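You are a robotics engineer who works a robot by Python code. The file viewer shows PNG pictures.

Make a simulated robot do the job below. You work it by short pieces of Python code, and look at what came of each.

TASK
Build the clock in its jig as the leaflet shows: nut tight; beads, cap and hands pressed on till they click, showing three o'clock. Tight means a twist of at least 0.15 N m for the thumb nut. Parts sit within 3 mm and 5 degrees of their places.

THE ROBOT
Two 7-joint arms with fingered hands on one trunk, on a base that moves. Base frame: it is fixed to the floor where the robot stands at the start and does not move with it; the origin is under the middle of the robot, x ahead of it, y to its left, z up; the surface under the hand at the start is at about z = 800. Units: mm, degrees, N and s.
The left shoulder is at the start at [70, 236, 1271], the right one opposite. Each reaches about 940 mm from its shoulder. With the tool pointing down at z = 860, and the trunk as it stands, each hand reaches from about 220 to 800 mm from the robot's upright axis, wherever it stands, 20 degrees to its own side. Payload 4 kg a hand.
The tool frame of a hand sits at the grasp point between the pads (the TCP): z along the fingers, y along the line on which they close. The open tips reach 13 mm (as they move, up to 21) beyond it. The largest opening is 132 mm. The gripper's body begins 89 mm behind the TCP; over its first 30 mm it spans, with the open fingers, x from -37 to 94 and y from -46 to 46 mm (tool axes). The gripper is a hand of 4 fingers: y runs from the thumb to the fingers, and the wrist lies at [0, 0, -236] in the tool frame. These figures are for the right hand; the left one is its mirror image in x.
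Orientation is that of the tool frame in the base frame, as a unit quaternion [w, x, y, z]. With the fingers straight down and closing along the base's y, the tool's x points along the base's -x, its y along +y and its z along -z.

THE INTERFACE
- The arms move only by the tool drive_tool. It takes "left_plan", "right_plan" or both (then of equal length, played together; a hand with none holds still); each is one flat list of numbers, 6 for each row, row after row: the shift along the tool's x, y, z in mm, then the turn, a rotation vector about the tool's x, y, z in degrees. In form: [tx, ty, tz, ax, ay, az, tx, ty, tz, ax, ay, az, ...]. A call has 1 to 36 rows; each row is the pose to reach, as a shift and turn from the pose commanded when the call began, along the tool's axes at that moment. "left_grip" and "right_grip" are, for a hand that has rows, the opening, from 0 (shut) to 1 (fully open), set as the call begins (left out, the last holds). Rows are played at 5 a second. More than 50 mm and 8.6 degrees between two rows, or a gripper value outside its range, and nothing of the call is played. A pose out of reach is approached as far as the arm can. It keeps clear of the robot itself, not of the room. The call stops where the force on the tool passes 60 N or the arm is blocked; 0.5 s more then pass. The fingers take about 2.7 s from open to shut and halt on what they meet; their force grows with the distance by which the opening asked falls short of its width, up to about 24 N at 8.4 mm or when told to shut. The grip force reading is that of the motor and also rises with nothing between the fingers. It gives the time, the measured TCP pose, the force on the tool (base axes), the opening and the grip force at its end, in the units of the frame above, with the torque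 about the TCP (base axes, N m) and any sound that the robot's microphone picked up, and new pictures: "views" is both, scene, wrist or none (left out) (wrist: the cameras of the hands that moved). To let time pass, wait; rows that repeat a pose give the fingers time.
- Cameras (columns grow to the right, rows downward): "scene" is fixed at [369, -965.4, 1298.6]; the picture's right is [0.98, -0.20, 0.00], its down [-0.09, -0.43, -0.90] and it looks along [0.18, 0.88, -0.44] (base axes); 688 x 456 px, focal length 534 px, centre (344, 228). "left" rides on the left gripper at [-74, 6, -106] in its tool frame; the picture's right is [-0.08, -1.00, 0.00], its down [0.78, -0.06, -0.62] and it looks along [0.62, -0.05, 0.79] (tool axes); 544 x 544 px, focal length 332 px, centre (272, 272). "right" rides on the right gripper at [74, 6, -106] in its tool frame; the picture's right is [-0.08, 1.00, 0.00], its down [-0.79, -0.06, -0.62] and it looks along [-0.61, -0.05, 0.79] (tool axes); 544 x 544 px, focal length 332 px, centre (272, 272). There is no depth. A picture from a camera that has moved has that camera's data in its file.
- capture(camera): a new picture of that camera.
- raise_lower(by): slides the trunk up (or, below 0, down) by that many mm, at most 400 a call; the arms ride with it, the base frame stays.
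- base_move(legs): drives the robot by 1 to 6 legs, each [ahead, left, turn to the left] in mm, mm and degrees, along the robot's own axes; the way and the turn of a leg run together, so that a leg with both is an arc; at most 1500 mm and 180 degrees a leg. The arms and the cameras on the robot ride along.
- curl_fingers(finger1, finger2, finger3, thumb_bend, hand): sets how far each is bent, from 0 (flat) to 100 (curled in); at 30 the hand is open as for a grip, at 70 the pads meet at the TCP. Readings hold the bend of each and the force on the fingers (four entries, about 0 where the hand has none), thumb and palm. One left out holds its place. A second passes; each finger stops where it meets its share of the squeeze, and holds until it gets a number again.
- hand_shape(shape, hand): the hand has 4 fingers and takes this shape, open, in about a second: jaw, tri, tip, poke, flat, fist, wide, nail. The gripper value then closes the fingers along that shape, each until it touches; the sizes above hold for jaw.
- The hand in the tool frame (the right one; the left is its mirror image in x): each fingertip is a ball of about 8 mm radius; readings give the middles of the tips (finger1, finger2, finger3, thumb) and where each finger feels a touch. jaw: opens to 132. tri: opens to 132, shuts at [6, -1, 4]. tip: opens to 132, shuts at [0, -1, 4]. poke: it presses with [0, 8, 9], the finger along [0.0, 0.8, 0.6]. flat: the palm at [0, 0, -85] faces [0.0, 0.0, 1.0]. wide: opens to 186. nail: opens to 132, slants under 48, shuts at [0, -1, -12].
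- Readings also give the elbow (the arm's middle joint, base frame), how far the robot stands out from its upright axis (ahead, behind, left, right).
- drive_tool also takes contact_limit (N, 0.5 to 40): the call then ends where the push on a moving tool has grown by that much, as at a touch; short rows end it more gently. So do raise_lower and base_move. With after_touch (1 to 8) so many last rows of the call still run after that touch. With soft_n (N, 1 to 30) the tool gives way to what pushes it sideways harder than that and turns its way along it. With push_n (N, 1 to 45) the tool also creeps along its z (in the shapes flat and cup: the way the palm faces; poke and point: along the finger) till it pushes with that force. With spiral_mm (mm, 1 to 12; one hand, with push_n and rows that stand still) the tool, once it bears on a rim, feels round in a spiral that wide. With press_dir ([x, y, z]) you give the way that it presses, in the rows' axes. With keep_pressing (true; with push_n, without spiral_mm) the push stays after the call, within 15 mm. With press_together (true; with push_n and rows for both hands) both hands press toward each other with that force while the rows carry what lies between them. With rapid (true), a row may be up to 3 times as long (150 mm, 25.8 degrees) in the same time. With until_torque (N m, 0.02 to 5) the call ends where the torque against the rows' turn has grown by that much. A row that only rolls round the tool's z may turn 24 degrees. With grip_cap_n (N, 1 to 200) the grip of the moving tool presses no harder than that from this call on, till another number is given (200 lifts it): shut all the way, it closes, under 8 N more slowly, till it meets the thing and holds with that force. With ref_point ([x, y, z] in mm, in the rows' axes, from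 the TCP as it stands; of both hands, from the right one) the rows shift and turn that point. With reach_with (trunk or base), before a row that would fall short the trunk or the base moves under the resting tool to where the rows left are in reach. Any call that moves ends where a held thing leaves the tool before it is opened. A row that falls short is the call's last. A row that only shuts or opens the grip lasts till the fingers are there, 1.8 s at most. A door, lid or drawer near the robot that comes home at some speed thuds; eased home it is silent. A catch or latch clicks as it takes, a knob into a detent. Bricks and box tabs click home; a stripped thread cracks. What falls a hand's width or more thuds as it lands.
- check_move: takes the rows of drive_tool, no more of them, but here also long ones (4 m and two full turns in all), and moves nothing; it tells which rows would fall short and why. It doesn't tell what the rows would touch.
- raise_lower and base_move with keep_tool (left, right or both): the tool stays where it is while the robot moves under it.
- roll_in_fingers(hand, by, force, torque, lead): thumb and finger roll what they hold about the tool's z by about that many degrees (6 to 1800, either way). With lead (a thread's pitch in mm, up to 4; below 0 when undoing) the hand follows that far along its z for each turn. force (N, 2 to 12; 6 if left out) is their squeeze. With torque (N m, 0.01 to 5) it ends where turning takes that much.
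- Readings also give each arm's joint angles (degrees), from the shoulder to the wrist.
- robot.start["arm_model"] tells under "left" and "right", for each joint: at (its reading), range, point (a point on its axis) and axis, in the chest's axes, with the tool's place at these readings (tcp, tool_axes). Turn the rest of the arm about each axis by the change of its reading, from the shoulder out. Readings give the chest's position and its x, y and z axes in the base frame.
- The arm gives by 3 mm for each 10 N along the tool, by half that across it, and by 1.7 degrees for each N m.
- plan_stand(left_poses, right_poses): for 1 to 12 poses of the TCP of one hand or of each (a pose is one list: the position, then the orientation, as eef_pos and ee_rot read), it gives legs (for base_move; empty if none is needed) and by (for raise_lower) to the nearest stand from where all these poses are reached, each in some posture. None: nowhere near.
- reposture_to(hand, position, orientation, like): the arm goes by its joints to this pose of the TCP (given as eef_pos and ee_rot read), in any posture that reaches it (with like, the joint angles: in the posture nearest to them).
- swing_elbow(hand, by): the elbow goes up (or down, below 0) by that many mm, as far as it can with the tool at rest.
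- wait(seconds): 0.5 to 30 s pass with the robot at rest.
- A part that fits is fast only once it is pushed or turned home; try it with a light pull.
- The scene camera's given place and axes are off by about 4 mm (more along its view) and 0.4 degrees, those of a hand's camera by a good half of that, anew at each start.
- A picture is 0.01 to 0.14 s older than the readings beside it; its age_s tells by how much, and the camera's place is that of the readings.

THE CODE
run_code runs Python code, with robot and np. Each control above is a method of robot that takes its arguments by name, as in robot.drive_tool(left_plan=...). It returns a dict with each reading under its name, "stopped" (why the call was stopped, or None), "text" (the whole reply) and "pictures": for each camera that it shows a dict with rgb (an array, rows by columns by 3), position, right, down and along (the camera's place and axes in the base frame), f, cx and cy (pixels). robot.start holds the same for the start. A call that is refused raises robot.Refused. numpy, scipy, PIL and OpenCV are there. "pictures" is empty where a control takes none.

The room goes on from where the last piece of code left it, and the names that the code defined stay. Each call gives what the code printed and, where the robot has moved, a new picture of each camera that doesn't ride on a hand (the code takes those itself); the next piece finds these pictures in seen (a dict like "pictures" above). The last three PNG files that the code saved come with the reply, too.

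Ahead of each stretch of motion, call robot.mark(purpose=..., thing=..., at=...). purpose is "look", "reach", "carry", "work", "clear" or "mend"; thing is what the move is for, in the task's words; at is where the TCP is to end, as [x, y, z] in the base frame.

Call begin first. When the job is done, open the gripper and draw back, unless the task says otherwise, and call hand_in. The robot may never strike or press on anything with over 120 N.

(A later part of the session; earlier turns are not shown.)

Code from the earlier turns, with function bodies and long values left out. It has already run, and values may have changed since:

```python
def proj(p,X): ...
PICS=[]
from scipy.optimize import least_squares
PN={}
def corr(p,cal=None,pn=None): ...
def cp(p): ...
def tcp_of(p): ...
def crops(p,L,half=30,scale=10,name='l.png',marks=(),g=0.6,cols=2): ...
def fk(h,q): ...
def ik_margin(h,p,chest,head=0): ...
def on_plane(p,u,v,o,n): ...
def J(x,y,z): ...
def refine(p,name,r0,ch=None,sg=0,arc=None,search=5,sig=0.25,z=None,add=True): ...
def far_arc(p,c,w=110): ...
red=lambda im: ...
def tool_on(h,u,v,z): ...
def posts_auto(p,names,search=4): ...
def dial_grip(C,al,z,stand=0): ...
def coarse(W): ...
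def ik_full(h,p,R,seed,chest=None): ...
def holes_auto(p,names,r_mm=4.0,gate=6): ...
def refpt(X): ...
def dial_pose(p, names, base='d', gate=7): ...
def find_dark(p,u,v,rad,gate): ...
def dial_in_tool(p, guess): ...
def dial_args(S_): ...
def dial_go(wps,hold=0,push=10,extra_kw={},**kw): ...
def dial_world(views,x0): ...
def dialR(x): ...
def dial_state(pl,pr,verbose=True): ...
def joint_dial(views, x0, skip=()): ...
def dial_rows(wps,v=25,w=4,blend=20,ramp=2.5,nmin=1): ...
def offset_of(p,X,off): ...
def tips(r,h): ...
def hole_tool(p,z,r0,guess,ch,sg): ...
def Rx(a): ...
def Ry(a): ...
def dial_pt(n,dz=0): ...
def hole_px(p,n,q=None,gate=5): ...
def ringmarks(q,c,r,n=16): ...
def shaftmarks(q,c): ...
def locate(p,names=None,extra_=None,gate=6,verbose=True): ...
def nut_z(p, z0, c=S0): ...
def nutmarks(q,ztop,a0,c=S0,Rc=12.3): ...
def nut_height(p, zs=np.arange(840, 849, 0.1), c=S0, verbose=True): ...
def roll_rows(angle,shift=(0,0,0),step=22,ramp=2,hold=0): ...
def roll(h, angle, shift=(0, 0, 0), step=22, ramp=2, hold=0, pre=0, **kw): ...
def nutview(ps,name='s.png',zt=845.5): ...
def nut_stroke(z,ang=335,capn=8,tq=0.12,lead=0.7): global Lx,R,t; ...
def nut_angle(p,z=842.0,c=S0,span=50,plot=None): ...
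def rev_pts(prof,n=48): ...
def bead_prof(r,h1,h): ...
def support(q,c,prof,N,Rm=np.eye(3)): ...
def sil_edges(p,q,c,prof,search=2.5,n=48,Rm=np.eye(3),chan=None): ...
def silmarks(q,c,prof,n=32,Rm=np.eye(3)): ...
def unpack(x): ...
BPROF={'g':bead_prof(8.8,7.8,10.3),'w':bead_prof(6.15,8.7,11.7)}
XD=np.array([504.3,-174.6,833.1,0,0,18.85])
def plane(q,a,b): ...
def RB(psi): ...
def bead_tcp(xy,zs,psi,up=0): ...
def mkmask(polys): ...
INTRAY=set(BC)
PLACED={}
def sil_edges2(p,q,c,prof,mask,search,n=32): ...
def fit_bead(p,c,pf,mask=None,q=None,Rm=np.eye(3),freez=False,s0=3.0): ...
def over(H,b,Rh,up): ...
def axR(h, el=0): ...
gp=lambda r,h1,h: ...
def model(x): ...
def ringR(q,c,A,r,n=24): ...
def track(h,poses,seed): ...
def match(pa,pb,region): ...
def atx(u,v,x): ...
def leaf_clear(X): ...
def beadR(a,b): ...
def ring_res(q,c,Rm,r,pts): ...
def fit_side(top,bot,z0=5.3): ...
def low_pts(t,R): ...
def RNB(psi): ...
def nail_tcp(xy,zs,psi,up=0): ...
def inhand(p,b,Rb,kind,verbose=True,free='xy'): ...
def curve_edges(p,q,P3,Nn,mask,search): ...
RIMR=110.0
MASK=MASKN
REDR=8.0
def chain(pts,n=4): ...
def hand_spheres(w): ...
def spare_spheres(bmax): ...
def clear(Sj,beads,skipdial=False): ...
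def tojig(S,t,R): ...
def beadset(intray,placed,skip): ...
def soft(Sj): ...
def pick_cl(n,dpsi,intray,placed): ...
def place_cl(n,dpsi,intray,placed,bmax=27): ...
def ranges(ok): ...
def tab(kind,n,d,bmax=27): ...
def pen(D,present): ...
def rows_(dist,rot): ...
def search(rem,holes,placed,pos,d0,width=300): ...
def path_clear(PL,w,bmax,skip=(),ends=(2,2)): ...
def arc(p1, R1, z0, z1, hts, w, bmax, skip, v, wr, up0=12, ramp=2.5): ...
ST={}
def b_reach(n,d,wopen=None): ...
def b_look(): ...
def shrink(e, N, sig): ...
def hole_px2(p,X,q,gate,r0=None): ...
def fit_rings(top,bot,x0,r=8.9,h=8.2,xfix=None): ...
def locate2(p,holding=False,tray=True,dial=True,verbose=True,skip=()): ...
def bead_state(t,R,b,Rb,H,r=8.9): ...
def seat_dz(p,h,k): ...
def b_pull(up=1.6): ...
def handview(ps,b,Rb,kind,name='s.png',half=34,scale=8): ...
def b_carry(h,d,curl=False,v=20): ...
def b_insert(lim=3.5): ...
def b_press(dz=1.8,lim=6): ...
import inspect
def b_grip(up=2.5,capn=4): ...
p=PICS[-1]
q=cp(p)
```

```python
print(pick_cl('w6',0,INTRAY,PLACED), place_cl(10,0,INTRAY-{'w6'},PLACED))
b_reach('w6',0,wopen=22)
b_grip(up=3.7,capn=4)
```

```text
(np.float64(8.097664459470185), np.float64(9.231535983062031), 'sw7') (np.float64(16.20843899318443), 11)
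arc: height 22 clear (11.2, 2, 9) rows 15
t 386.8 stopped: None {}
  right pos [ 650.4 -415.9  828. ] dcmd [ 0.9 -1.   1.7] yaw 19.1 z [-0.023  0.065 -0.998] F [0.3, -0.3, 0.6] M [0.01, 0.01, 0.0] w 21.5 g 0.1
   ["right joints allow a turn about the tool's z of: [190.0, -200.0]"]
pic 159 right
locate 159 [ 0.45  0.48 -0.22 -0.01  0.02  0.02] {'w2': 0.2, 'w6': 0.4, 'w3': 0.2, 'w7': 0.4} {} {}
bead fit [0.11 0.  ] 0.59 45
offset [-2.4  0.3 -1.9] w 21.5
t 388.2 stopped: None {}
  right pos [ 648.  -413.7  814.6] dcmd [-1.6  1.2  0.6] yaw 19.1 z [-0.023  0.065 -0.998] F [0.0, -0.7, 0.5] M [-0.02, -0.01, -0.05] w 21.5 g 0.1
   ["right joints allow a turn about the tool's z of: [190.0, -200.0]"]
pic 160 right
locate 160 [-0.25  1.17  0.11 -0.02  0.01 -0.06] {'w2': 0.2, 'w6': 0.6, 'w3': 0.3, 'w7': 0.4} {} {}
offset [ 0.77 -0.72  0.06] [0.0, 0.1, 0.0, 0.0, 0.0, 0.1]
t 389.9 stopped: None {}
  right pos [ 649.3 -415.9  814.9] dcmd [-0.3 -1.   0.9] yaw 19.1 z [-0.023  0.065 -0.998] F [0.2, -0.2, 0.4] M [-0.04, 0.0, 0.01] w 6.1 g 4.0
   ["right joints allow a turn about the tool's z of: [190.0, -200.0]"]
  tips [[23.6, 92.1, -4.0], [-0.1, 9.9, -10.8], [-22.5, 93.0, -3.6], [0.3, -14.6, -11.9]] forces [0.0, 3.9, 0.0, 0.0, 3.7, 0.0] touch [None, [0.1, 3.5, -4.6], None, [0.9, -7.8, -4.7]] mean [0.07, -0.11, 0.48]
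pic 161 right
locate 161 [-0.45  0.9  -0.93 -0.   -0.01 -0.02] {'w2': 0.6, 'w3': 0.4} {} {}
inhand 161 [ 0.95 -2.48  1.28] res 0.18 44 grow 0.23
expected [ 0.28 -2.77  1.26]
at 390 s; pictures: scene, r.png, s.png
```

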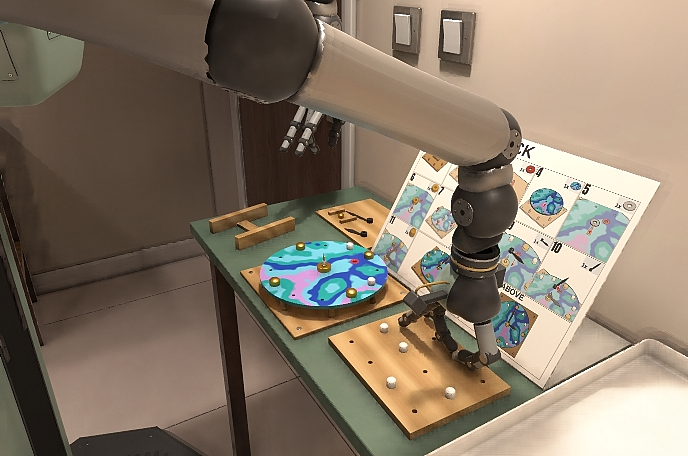

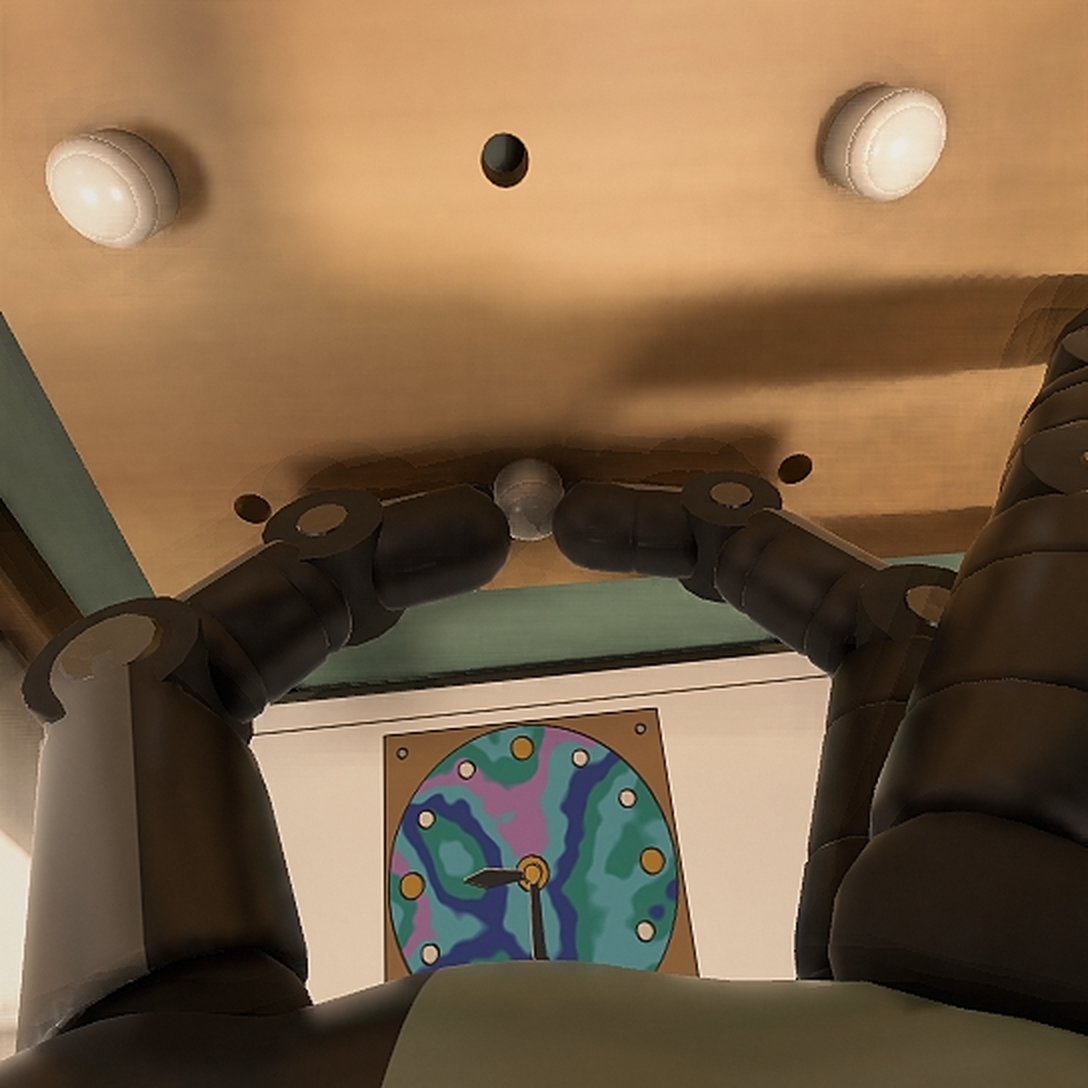

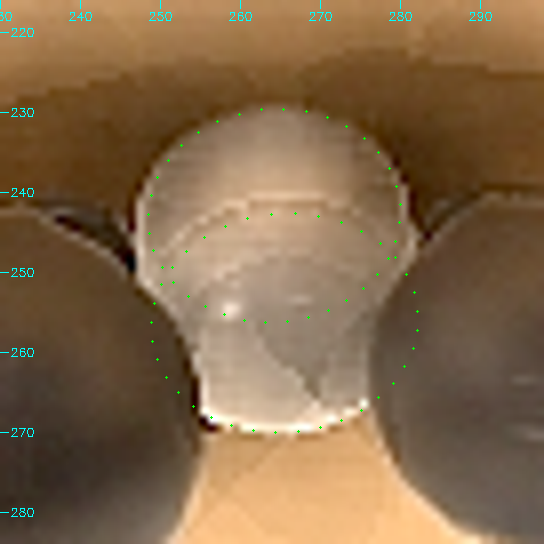

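```python
ST['b']=inhand(ST['p0'],np.array([0.6,-2.5,1.7]),ST['Rb'],'w')
b_carry(10,0,v=24)
```

```text
inhand 161 [ 0.66 -2.51  1.7 ] res 0.18 44 grow 0.32
arc: height 28 clear (6.8, 11, 13) rows 21
t 395.2 stopped: None {}
  right pos [519.7 -82.7 846.9] dcmd [-2.3 -0.8 -0.1] yaw 19.2 z [-0.03   0.07  -0.997] F [-0.6, -1.1, -0.2] M [0.02, -0.01, 0.02] w 6.0 g 3.7
   ["right joints allow a turn about the tool's z of: [130.0, -250.0]"]
  tips [[23.2, 89.6, -1.4], [-0.1, 9.9, -10.8], [-23.0, 93.5, -4.9], [0.3, -14.6, -11.9]] forces [0.1, 3.3, 0.1, 0.0, 3.3, 0.0] touch [None, [0.7, 4.7, -3.1], None, [1.0, -8.0, -3.5]] mean None
pic 162 right
locate 162 [ 0.3  -0.44 -0.23 -0.    0.02 -0.05] {'9': 0.4} {} {'rim': (44, 0.27)}
inhand 162 [ 0.66 -2.42  2.5 ] res 0.19 43 grow 0.54
bead - hole [-2.59 -1.19 10.6 ]
moved in hand 0.8
at 395 s; pictures: scene, r.png, s.png
```

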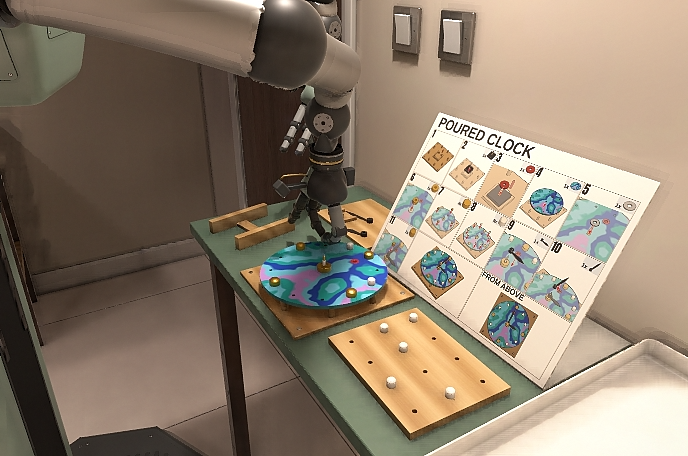

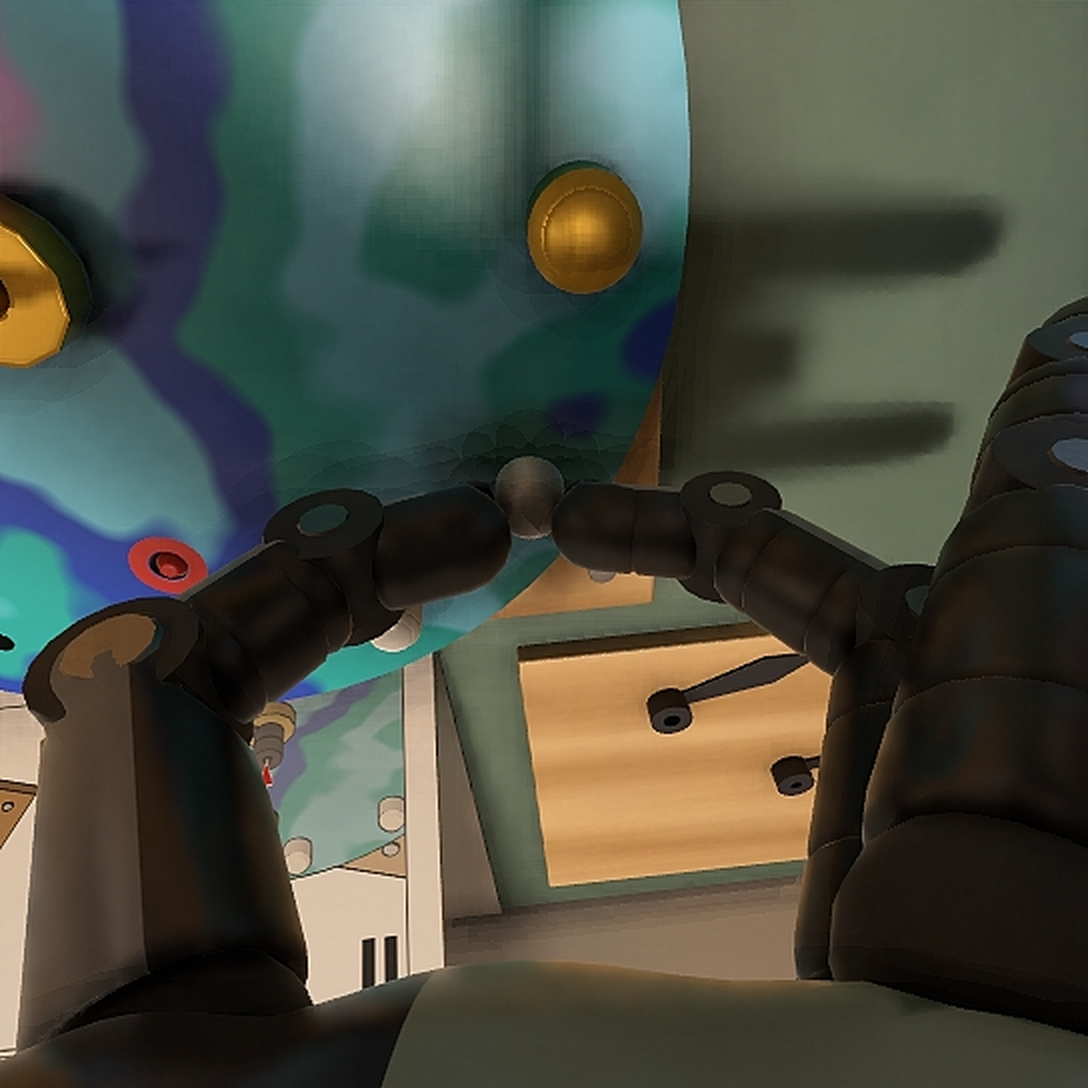

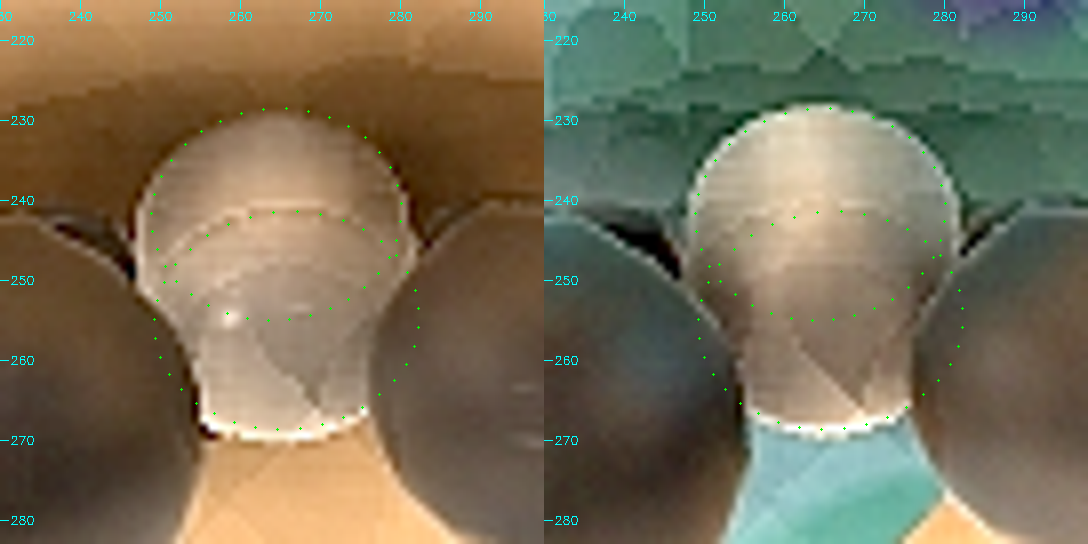

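```python
p=PICS[-1]; q=cp(p)
crops(p,[tuple(proj(q,dial_pt(9))),(84,282),(20,320),(197,316)],36,7,'s.png',cols=2,g=0.7,marks=ringmarks(q,dial_pt(9)+[0,0,8.15],8.85,24)+ringmarks(q,dial_pt(9),8.85,24)+ringmarks(q,dial_pt(1),2.55,24)+ringmarks(q,dial_pt(11),6.1,24)+ringmarks(q,dial_pt(11)+[0,0,8.9],6.1,24))
```

```text
at 395 s; pictures: s.png
```

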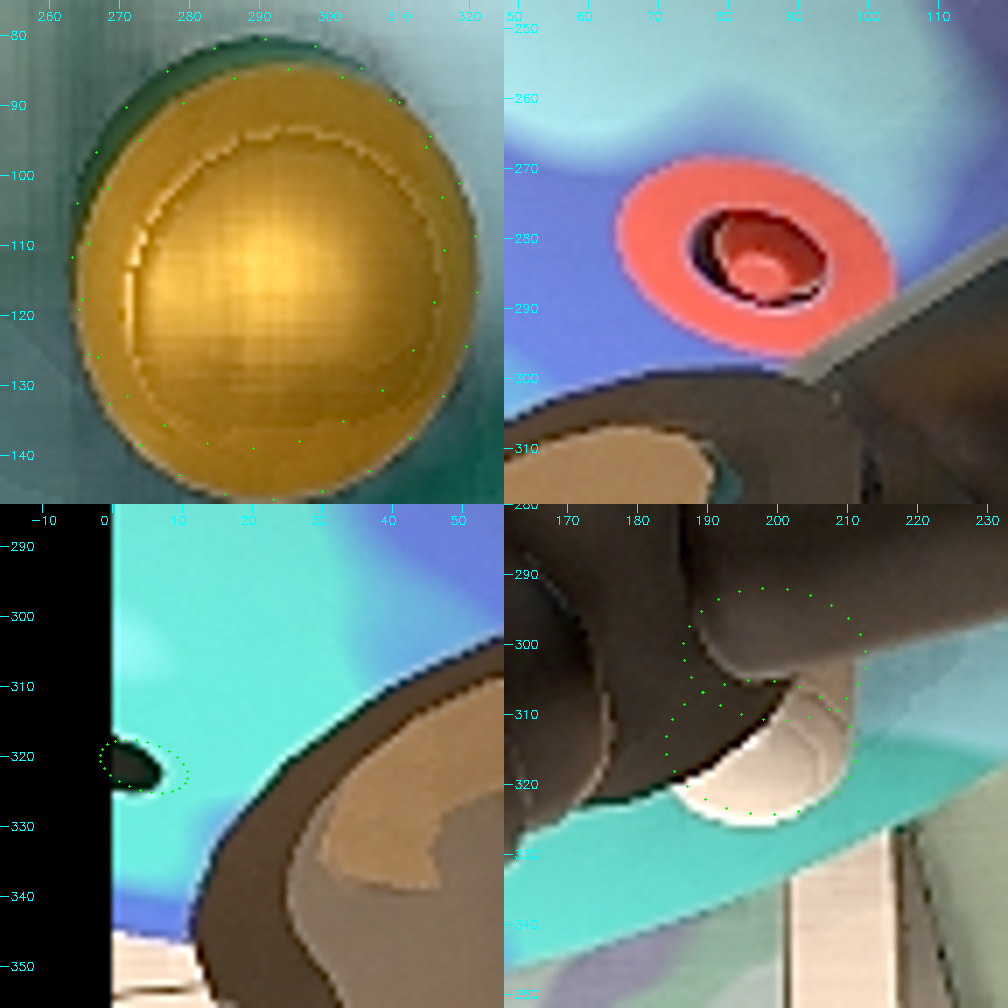

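```python
p=PICS[-1]
def refit(p,pts,holding=True,skip=(),sig=0.4):
    mask=MASK[holding] if p['cam']=='right' else MASK[holding][:,::-1]; q=cp(p)
    th=np.radians(np.arange(0,360,1.5)); Nn=np.c_[np.cos(th),np.sin(th),0*th]; P3=XD[:3]+Nn*RIMR
    k=((q['position']-P3)*Nn).sum(1)<-2; e=curve_edges(p,q,P3[k],Nn[k],mask,2.0)
    E=[]
    for n,kk in PLACED.items():
        c=dial_pt(n); dep=(c-q['position'])@q['along']; u,v=proj(q,c+[0,0,5])
        if n in skip or not(60<dep<290 and 5<u<539 and 5<v<480): continue
        N,s=sil_edges2(p,q,c,BPROF[kk],mask,2.0)
        if len(s)>=14: E.append((n,c,BPROF[kk],N,s))
    def f(x,parts=False):
        qq=corr(p,None,x[:6]); a=[shrink(support(qq,c,pf,N)[0]-s,N,0.35) for n,c,pf,N,s in E]; b=[(proj(qq,P_)-np.array(uv))/sig for P_,uv in pts]
        c_=[((proj(qq,e[0])*e[1]).sum(1)-e[2])/1.3]
        return (a,b,c_) if parts else np.concatenate(a+b+c_+[x/np.array([.8,.8,.7,.08,.08,.12])])
    so=least_squares(f,PN[p['id']],loss='soft_l1',f_scale=1.5); a,b,c_=f(so.x,True)
    print(so.x.round(2),[np.round(x[:2],1) for x in a],[np.round(x*sig,1) for x in b],np.median(np.abs(c_[0]))*1.3); return so.x
q=cp(p); print(proj(q,dial_pt('r')),proj(q,dial_pt(1)),REDR)
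crops(p,[(84,282),(16,320)],24,11,'s.png',cols=2,g=0.7,marks=ringmarks(q,dial_pt('r'),REDR,36)+ringmarks(q,dial_pt(1),2.55,24))
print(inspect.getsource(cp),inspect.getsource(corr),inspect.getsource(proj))
```

```text
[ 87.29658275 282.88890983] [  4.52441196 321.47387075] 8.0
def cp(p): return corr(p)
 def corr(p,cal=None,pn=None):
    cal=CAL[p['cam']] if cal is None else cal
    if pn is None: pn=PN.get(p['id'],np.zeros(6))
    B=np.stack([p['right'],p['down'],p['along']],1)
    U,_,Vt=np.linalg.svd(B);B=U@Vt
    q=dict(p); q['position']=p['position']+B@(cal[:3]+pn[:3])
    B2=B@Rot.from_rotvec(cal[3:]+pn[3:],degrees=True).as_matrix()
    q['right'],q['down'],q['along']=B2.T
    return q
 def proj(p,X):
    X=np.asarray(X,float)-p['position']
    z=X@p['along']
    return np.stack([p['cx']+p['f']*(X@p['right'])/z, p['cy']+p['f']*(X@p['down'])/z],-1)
at 395 s; pictures: s.png
```

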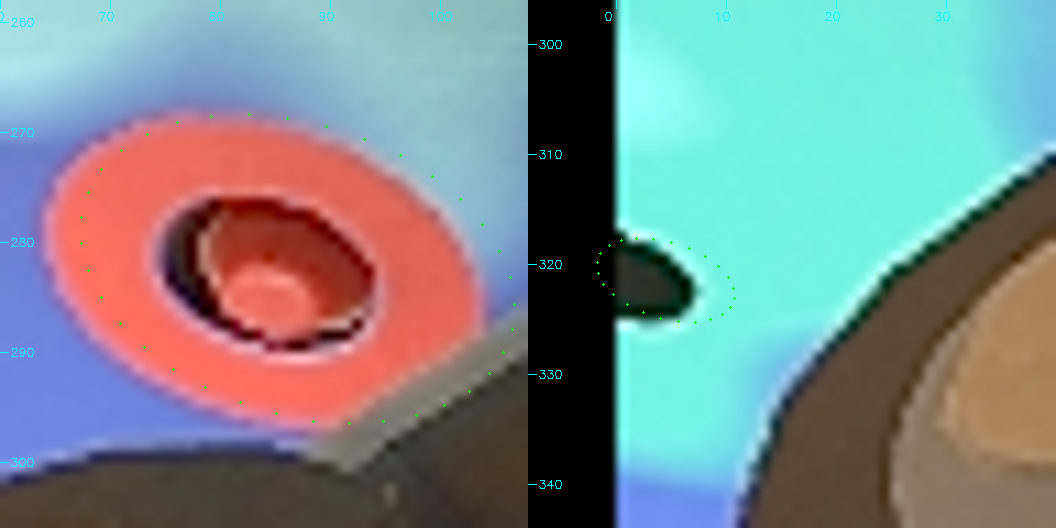

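```python
x=refit(p,[(dial_pt('r'),(87.3-3.1,282.9-0.2)),(dial_pt(1),(4.5-3.6,321.3))],skip=[10])
x0=PN[p['id']].copy(); PN[p['id']]=x; t,R=tcp_of(p); print(t,ST['t'], (t+R@ST['b']-dial_pt(10)).round(2))
q=cp(p)
th=np.radians(np.arange(0,360,2.)); rim=[tuple(v) for v in proj(q,XD[:3]+np.c_[np.cos(th),np.sin(th),0*th]*RIMR)]
crops(p,[tuple(proj(q,dial_pt(9))),(84,282),(325,200),(197,316)],36,7,'s.png',cols=2,g=0.7,marks=ringmarks(q,dial_pt(9)+[0,0,8.15],8.85,24)+ringmarks(q,dial_pt(9),8.85,24)+ringmarks(q,dial_pt('r'),REDR,36)+ringmarks(q,dial_pt(11),6.1,24)+ringmarks(q,dial_pt(11)+[0,0,8.9],6.1,24)+rim)
```

```text
[ 0.59 -0.83  0.78  0.01  0.12 -0.36] [array([-1.1, -0.7])] [array([0.4, 0.2]), array([0.1, 0. ])] 0.15631200216492402
[519.54945771 -82.62690085 845.35470745] [519.40318071 -83.20068855 846.37372002] [-2.43 -0.62  9.58]
at 395 s; pictures: s.png
```

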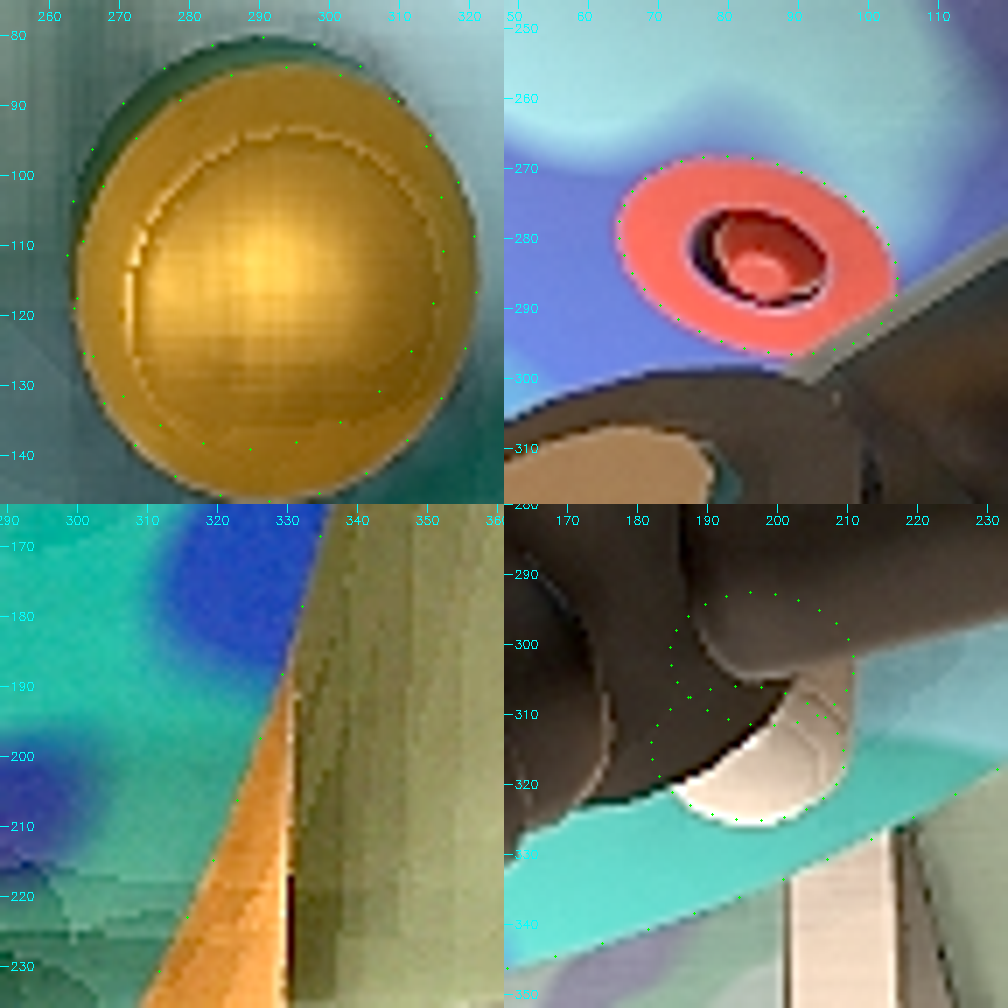

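```python
ST['t']=t; ST['e']=t+R@ST['b']-dial_pt(10)
if b_insert(): b_pull()
print(PLACED)
```

```text
t 397.3 stopped: None {'heard': 'snap'}
  right pos [522.6 -82.  834.4] dcmd [0.6 0.  1.4] yaw 19.2 z [-0.028  0.068 -0.997] F [-0.5, -2.3, 3.6] M [-0.01, -0.04, -0.02] w 6.4 g 4.0
   ["right joints allow a turn about the tool's z of: [130.0, -250.0]", 'heard: snap']
  tips [[23.2, 89.6, -1.4], [-0.1, 9.9, -10.8], [-23.0, 93.5, -4.9], [0.3, -13.7, -12.6]] forces [0.0, 4.7, 0.0, 0.0, 6.2, 0.1] touch [None, [0.6, 4.9, -3.8], None, [1.1, -8.4, -4.0]] mean None
pic 163 right
locate 163 [ 0.47  1.15 -0.66 -0.04  0.04 -0.1 ] {'9': 0.4} {} {'rim': (46, 0.25)}
snap True above seat (0.07, 0.15) hand-held model [-0.08 -0.43 -0.21]
t 398.4 stopped: None {}
  right pos [522.5 -81.5 839.3] dcmd [0.5 0.5 2.1] yaw 19.2 z [-0.028  0.068 -0.997] F [-1.1, 0.4, -1.9] M [-0.01, -0.03, -0.01] w 5.0 g 4.0
   ["right joints allow a turn about the tool's z of: [130.0, -250.0]"]
  tips [[23.2, 89.6, -1.4], [0.2, 9.3, -10.0], [-23.0, 93.5, -4.9], [0.2, -14.9, -11.6]] forces [0.1, 3.3, 0.1, 0.0, 3.3, 0.0] touch [None, [0.4, 3.0, -3.8], None, [1.4, -9.5, -3.9]] mean [-0.06, 0.28, -1.66]
pic 164 right
locate 164 [-0.06 -0.6  -0.69 -0.    0.02 -0.07] {'9': 0.5} {} {'rim': (47, 0.2)}
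hand rose 1.28 bead above seat (0.07, 0.26)
{12: 'g', 9: 'g', 3: 'g', 6: 'g', 2: 'w', 11: 'w', 10: 'w'}
at 398 s; pictures: scene, r.png, s.png
```

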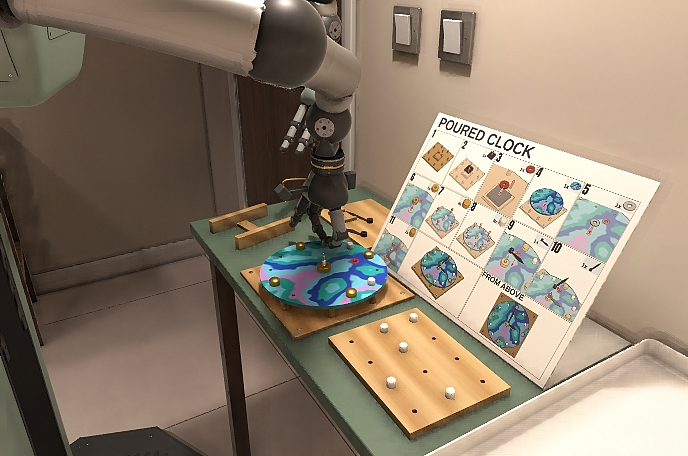

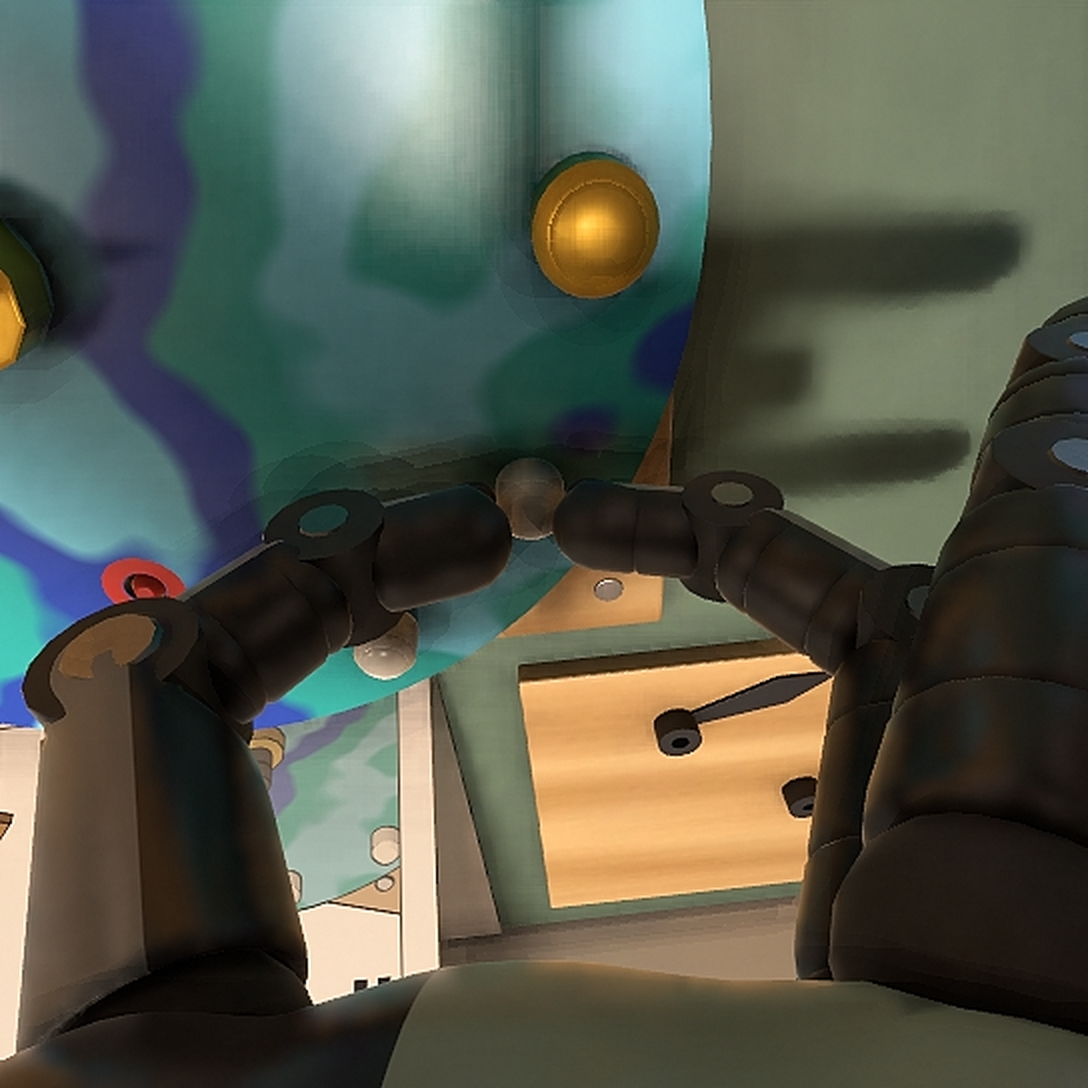

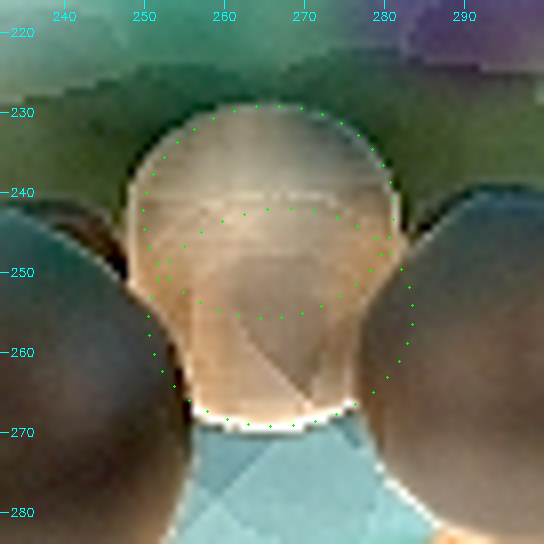

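```python
for n in sorted(INTRAY):
    print(n,[(d,round(float(pick_cl(n,d,INTRAY,PLACED)[0]),1)) for d in (30,45,60,75,90,105,120)])
for bm in (27,18,12):
    print(bm,[(d,round(float(place_cl(1,d,INTRAY-{'w7'},PLACED,bm)[0]),1),place_cl(1,d,INTRAY-{'w7'},PLACED,bm)[1]) for d in range(-40,220,10)])
```

```text
w0 [(30, 19.7), (45, 17.9), (60, 19.7), (75, 27.1), (90, 34.9), (105, 25.3), (120, 18.8)]
w2 [(30, -7.5), (45, 8.7), (60, -7.5), (75, 5.5), (90, 24.8), (105, -15.1), (120, -19.9)]
w3 [(30, 6.3), (45, 22.4), (60, 30.6), (75, 36.7), (90, 21.0), (105, 1.6), (120, -5.6)]
w4 [(30, -9.6), (45, -9.6), (60, 3.2), (75, 3.8), (90, 2.4), (105, 4.9), (120, 12.5)]
w7 [(30, -9.6), (45, -9.6), (60, -9.6), (75, 7.3), (90, 6.2), (105, 1.5), (120, -5.7)]
27 [(-40, -23.4, 'sleaf'), (-30, -12.7, 'sleaf'), (-20, -9.3, 'sdial'), (-10, -9.3, 'sdial'), (0, -9.3, 'sdial'), (10, -9.3, 'sdial'), (20, -9.3, 'sdial'), (30, -9.3, 'sdial'), (40, -11.2, 'snut'), (50, -11.6, 'snut'), (60, -9.3, 'sdial'), (70, -11.6, 'snut'), (80, -11.6, 'snut'), (90, -9.3, 'sdial'), (100, -9.3, 'sdial'), (110, -9.7, 's3'), (120, -9.3, 'sdial'), (130, -9.6, 's3'), (140, -9.3, 'sdial'), (150, -9.3, 'sdial'), (160, -4.4, 12), (170, -4.4, 12), (180, -2.5, 12), (190, 1.6, 12), (200, -2.0, 'sleaf'), (210, -12.7, 'sleaf')]
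18 [(-40, -23.4, 'sleaf'), (-30, -12.7, 'sleaf'), (-20, -5.3, 's11'), (-10, -7.1, 's11'), (0, 3.1, 12), (10, -6.9, 's11'), (20, -5.4, 's11'), (30, 4.0, 'snut'), (40, -11.2, 'snut'), (50, -11.6, 'snut'), (60, 2.2, 'snut'), (70, -11.6, 'snut'), (80, -11.6, 'snut'), (90, 3.3, 'snut'), (100, -7.9, 's3'), (110, -9.7, 's3'), (120, 3.4, 2), (130, -9.6, 's3'), (140, -8.1, 's3'), (150, -2.5, 12), (160, -4.4, 12), (170, -4.4, 12), (180, -2.5, 12), (190, 1.6, 12), (200, -2.0, 'sleaf'), (210, -12.7, 'sleaf')]
12 [(-40, -23.4, 'sleaf'), (-30, -12.5, 'sleaf'), (-20, -2.6, 's11'), (-10, -6.4, 's11'), (0, 3.1, 12), (10, -6.2, 's11'), (20, -2.8, 's11'), (30, 7.1, 'snut'), (40, -8.7, 'snut'), (50, -8.7, 'snut'), (60, 2.2, 'snut'), (70, -8.7, 'snut'), (80, -8.7, 'snut'), (90, 6.3, 'snut'), (100, -5.3, 's3'), (110, -7.9, 's3'), (120, 3.4, 2), (130, -7.9, 's3'), (140, -5.4, 's3'), (150, -2.5, 12), (160, -4.4, 12), (170, -4.4, 12), (180, -2.5, 12), (190, 1.6, 12), (200, -1.0, 'sleaf'), (210, -12.5, 'sleaf')]
at 398 s; pictures: none, as the robot has not moved
```

```python
b_reach('w7',80,wopen=22)
b_grip(up=3.7,capn=4)
```

```text
arc: height 40 clear (9.5, 'nut', 8) rows 15
t 403.2 stopped: None {}
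  right pos [ 618.4 -318.6  829.1] dcmd [1.7 0.1 2.8] yaw 99.2 z [-0.071 -0.016 -0.997] F [-0.3, 0.3, -0.4] M [-0.01, -0.02, 0.02] w 22.0 g 0.0
   ["right joints allow a turn about the tool's z of: [240.0, -130.0]"]
pic 165 right
locate 165 [ 1.38  0.31 -0.4  -0.01  0.03  0.02] {'w4': 1.3, 'w3': 0.3, 'w7': 0.3} {} {}
bead fit [0.08 0.09] 0.18 51
offset [-2.3  0.4 -2.1] w 22.0
t 405.3 stopped: None {}
  right pos [ 617.6 -317.6  813.5] dcmd [ 0.8  1.  -0.5] yaw 99.1 z [-0.073 -0.014 -0.997] F [0.4, -0.3, 0.6] M [-0.02, -0.03, 0.02] w 22.0 g 0.1
   ["right joints allow a turn about the tool's z of: [240.0, -130.0]"]
pic 166 right
locate 166 [-0.41  0.67 -0.2  -0.01 -0.01  0.01] {'w3': 0.2, 'w7': 0.7} {} {}
offset [-0.35 -1.16  0.53] [0.0, 0.0, 0.0, 0.1, 0.0, 0.0]
t 406.9 stopped: None {}
  right pos [ 617.8 -319.2  814.5] dcmd [ 1.  -0.6  0.5] yaw 99.1 z [-0.073 -0.014 -0.997] F [-0.5, 1.0, -0.4] M [-0.01, -0.02, 0.03] w 6.1 g 3.2
   ["right joints allow a turn about the tool's z of: [240.0, -130.0]"]
  tips [[22.7, 93.0, -4.9], [0.2, 8.9, -11.4], [-23.1, 95.7, -5.4], [-0.6, -15.4, -11.5]] forces [0.1, 4.1, 0.0, 0.0, 4.0, 0.0] touch [None, [0.4, 4.0, -4.4], None, [0.5, -8.3, -5.3]] mean [0.06, -0.01, 0.51]
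pic 167 right
locate 167 [ 1.01  0.41 -0.06 -0.    0.01  0.02] {'w3': 0.3} {} {}
inhand 167 [ 0.69 -2.44  1.37] res 0.15 43 grow -0.05
expected [-0.11 -2.77  1.34]
at 407 s; pictures: scene, r.png, s.png
```

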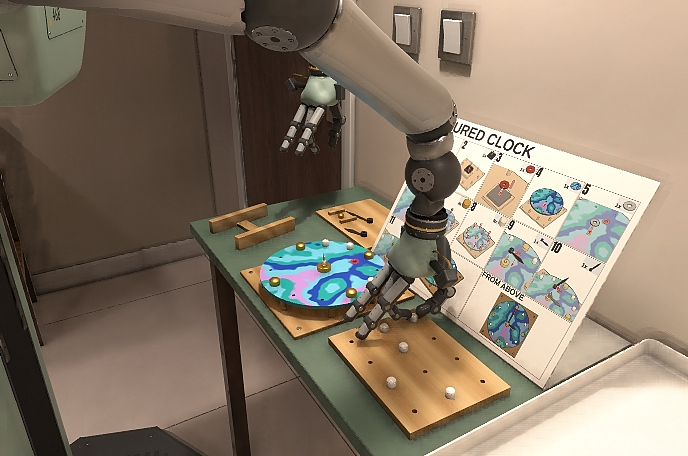

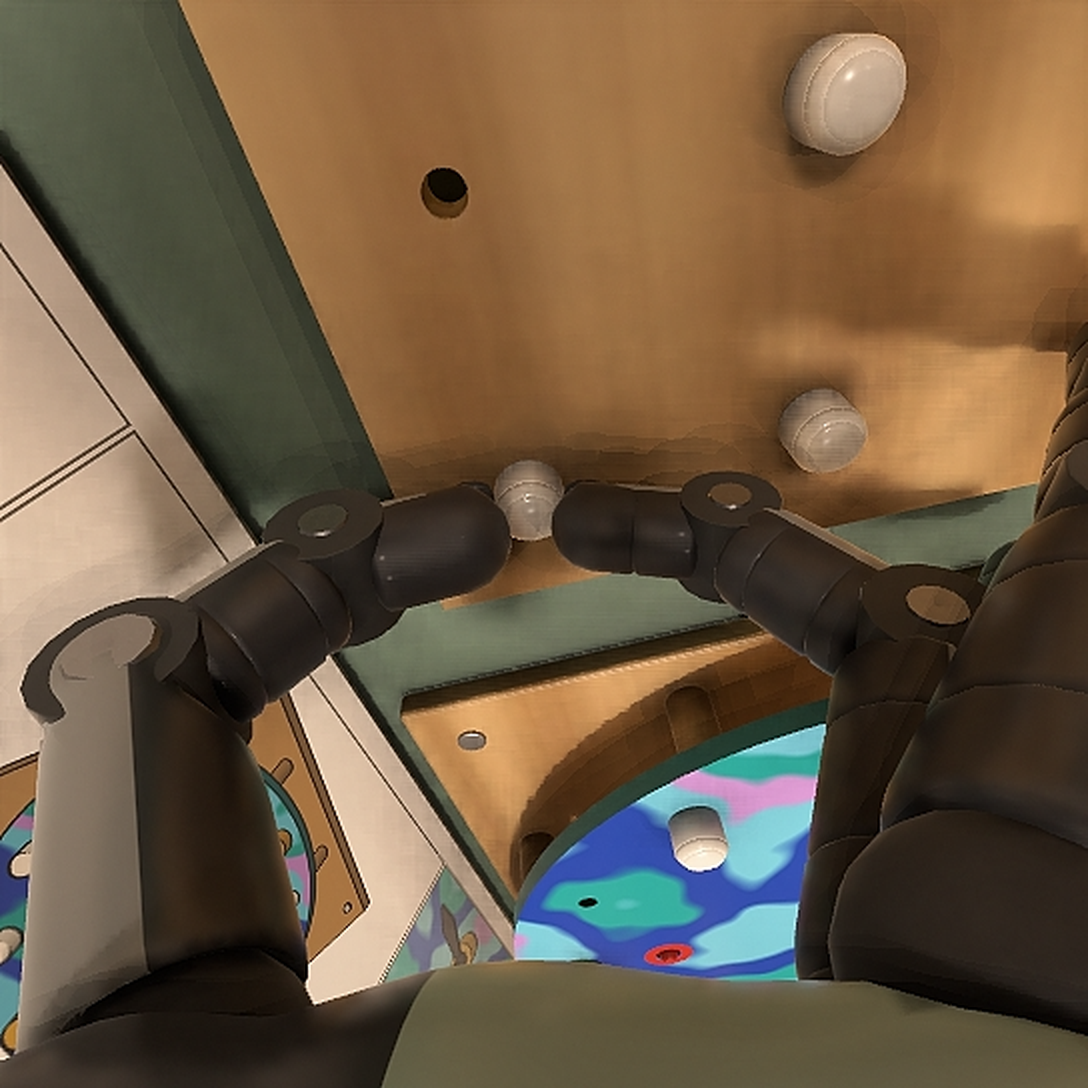

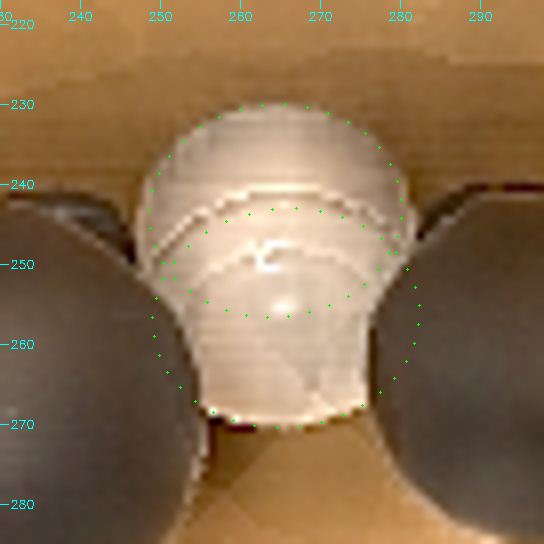

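```python
ST['b']=inhand(ST['p0'],np.array([0.4,-2.5,1.8]),ST['Rb'],'w')
b_carry(1,90,curl=True)
```

```text
inhand 167 [ 0.39 -2.44  1.8 ] res 0.19 44 grow 0.03
arc: height 28 clear (8.5, 3, 5) rows 13
t 410.6 stopped: None {}
  right pos [ 588.9 -193.1  850. ] dcmd [-3.4 -0.3 -0.1] yaw 108.9 z [-0.075 -0.033 -0.997] F [0.6, 0.7, 0.2] M [0.0, 0.01, -0.03] w 6.0 g 3.5
   ["right joints allow a turn about the tool's z of: [230.0, -140.0]"]
  tips [[23.5, 88.3, -1.3], [0.2, 8.9, -11.4], [-23.0, 94.2, -4.9], [-0.6, -15.4, -11.5]] forces [0.0, 3.7, 0.0, 0.0, 3.6, 0.0] touch [None, [-0.1, 3.8, -4.6], None, [0.7, -8.1, -4.9]] mean None
  tips [[22.8, 95.0, -5.3], [0.2, 8.9, -11.4], [-22.9, 94.5, -6.4], [-0.6, -15.4, -11.5]] forces [0.0, 3.8, 0.1, 0.1, 3.5, 0.1] touch [None, [-0.3, 4.0, -5.2], None, [-0.9, -7.7, -5.1]] mean [-0.02, -0.33, -0.04]
pic 168 right
locate 168 [ 1.05  0.61  0.51  0.04  0.07 -0.4 ] {'12': 0.9, '3': 0.3, '2': 0.9, '11': 0.4, '10': 0.3} {} {'rim': (55, 0.24), 'red': (19, 0.11)}
inhand 168 [ 0.39 -2.61  2.16] res 0.1 44 grow 0.52
bead - hole [-1.76  0.08 14.05]
moved in hand 0.39
at 412 s; pictures: scene, r.png, s.png
```

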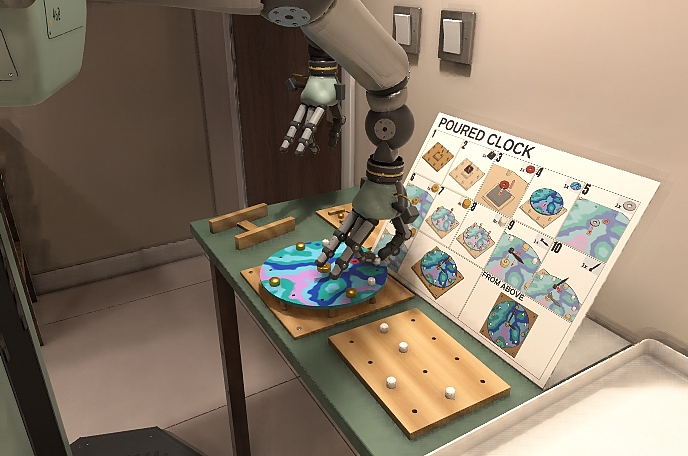

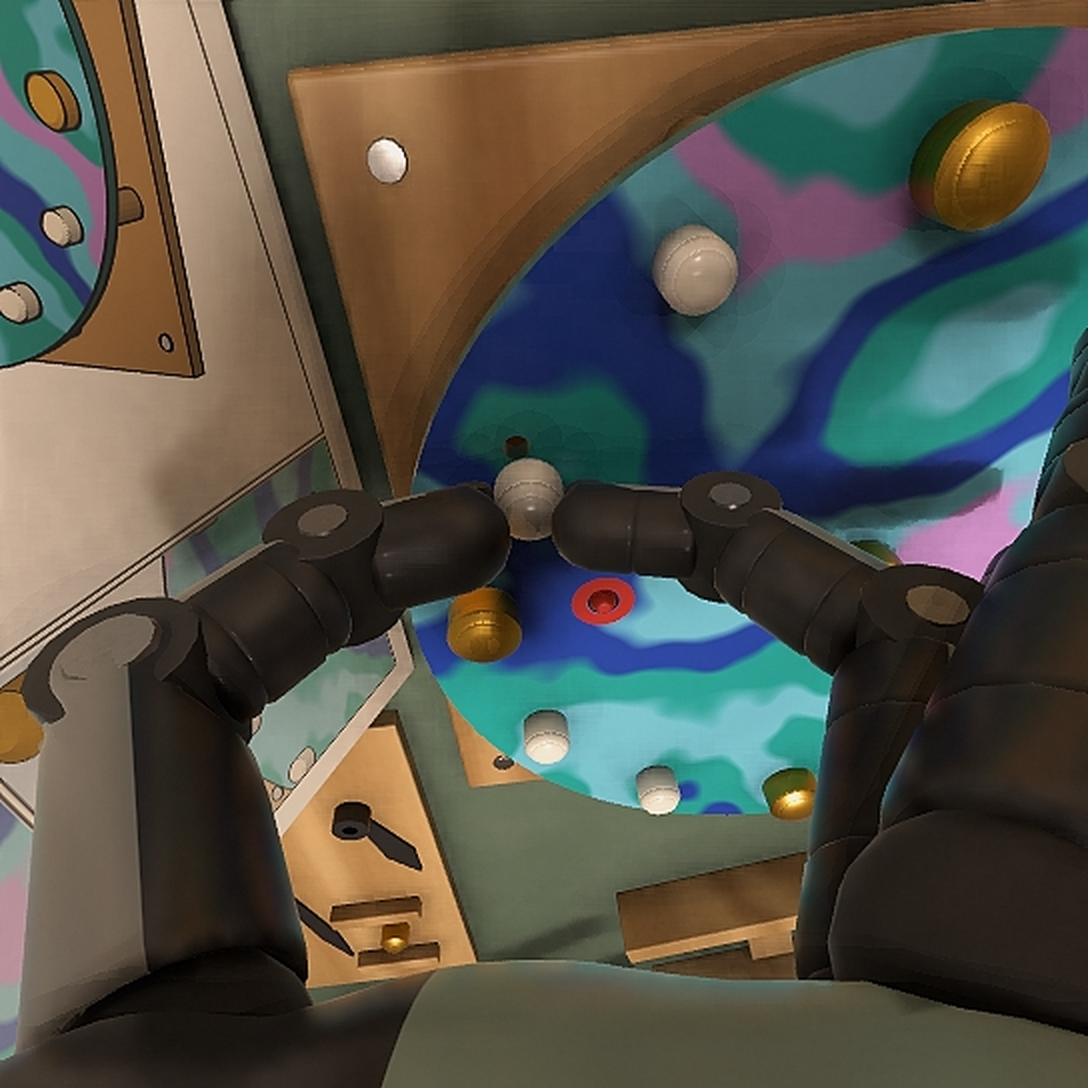

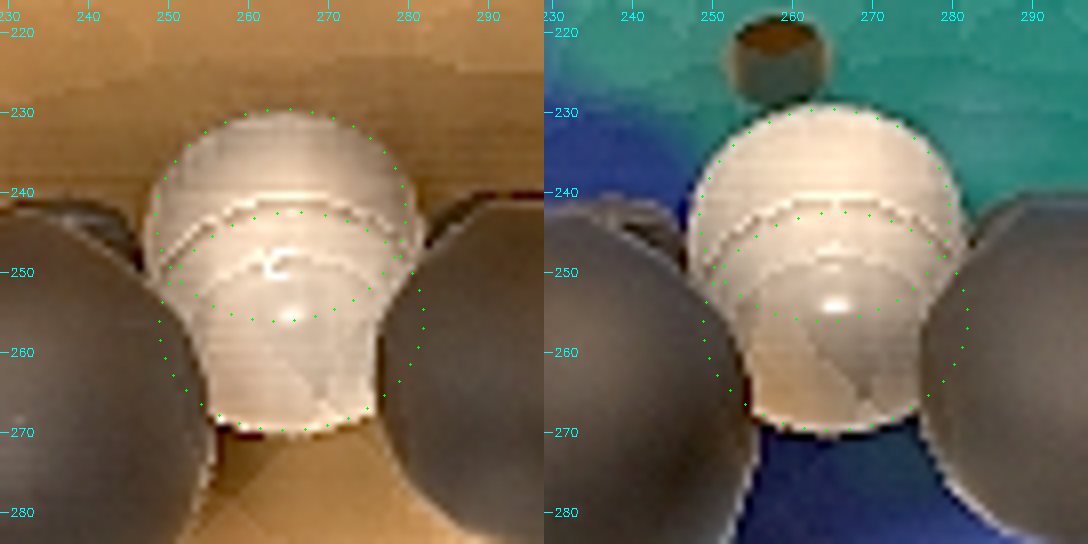

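```python
q=cp(PICS[-1]); print(proj(q,dial_pt(1)))
if b_insert(): b_pull()
print(PLACED)
```

```text
[258.04238271 224.13202078]
t 414.1 stopped: None {'heard': 'snap'}
  right pos [ 592.9 -194.2  834.6] dcmd [ 0.8 -1.4  1.9] yaw 108.9 z [-0.072 -0.029 -0.997] F [-1.1, -0.6, 4.0] M [0.03, -0.02, 0.0] w 97.6 g 5.2
   ["right joints allow a turn about the tool's z of: [230.0, -140.0]", 'heard: snap']
  tips [[23.9, 95.8, -5.7], [0.2, 8.9, -11.4], [-22.6, 93.3, -4.1], [-0.3, -14.2, -12.7]] forces [0.0, 5.9, 0.0, 0.1, 4.5, 0.0] touch [None, [-0.3, 4.5, -5.3], None, [0.1, -7.9, -4.3]] mean None
pic 169 right
locate 169 [ 0.76 -0.05 -0.12  0.02  0.01 -0.24] {'12': 0.7, '3': 0.3, '2': 0.1, '11': 1.0, '10': 0.4} {} {'rim': (58, 0.22), 'red': (30, 0.1)}
snap True above seat (-0.41, 0.14) hand-held model [ 0.39 -0.04 -0.91]
t 415.2 stopped: None {}
  right pos [ 593.6 -192.4  836.2] dcmd [1.5 0.4 0. ] yaw 108.9 z [-0.078 -0.03  -0.996] F [-0.8, -0.7, -1.0] M [-0.02, 0.01, 0.0] w 97.6 g 3.0
   ["right joints allow a turn about the tool's z of: [230.0, -140.0]"]
  tips [[23.9, 95.8, -5.7], [0.2, 8.9, -11.4], [-22.6, 93.3, -4.1], [-0.3, -14.2, -12.7]] forces [0.0, 3.7, 0.0, 0.0, 3.0, 0.1] touch [None, [0.4, 5.8, -3.8], None, [0.6, -8.2, -4.1]] mean [-0.58, 0.15, -1.11]
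pic 170 right
locate 170 [ 0.75 -0.14  0.49  0.02  0.05 -0.27] {'12': 0.8, '3': 0.5, '2': 0.8, '11': 0.9, '10': 0.6} {} {'rim': (57, 0.2), 'red': (30, 0.09)}
hand rose 0.59 bead above seat (-0.42, 0.16)
{12: 'g', 9: 'g', 3: 'g', 6: 'g', 2: 'w', 11: 'w', 10: 'w', 1: 'w'}
at 415 s; pictures: scene, r.png, s.png
```

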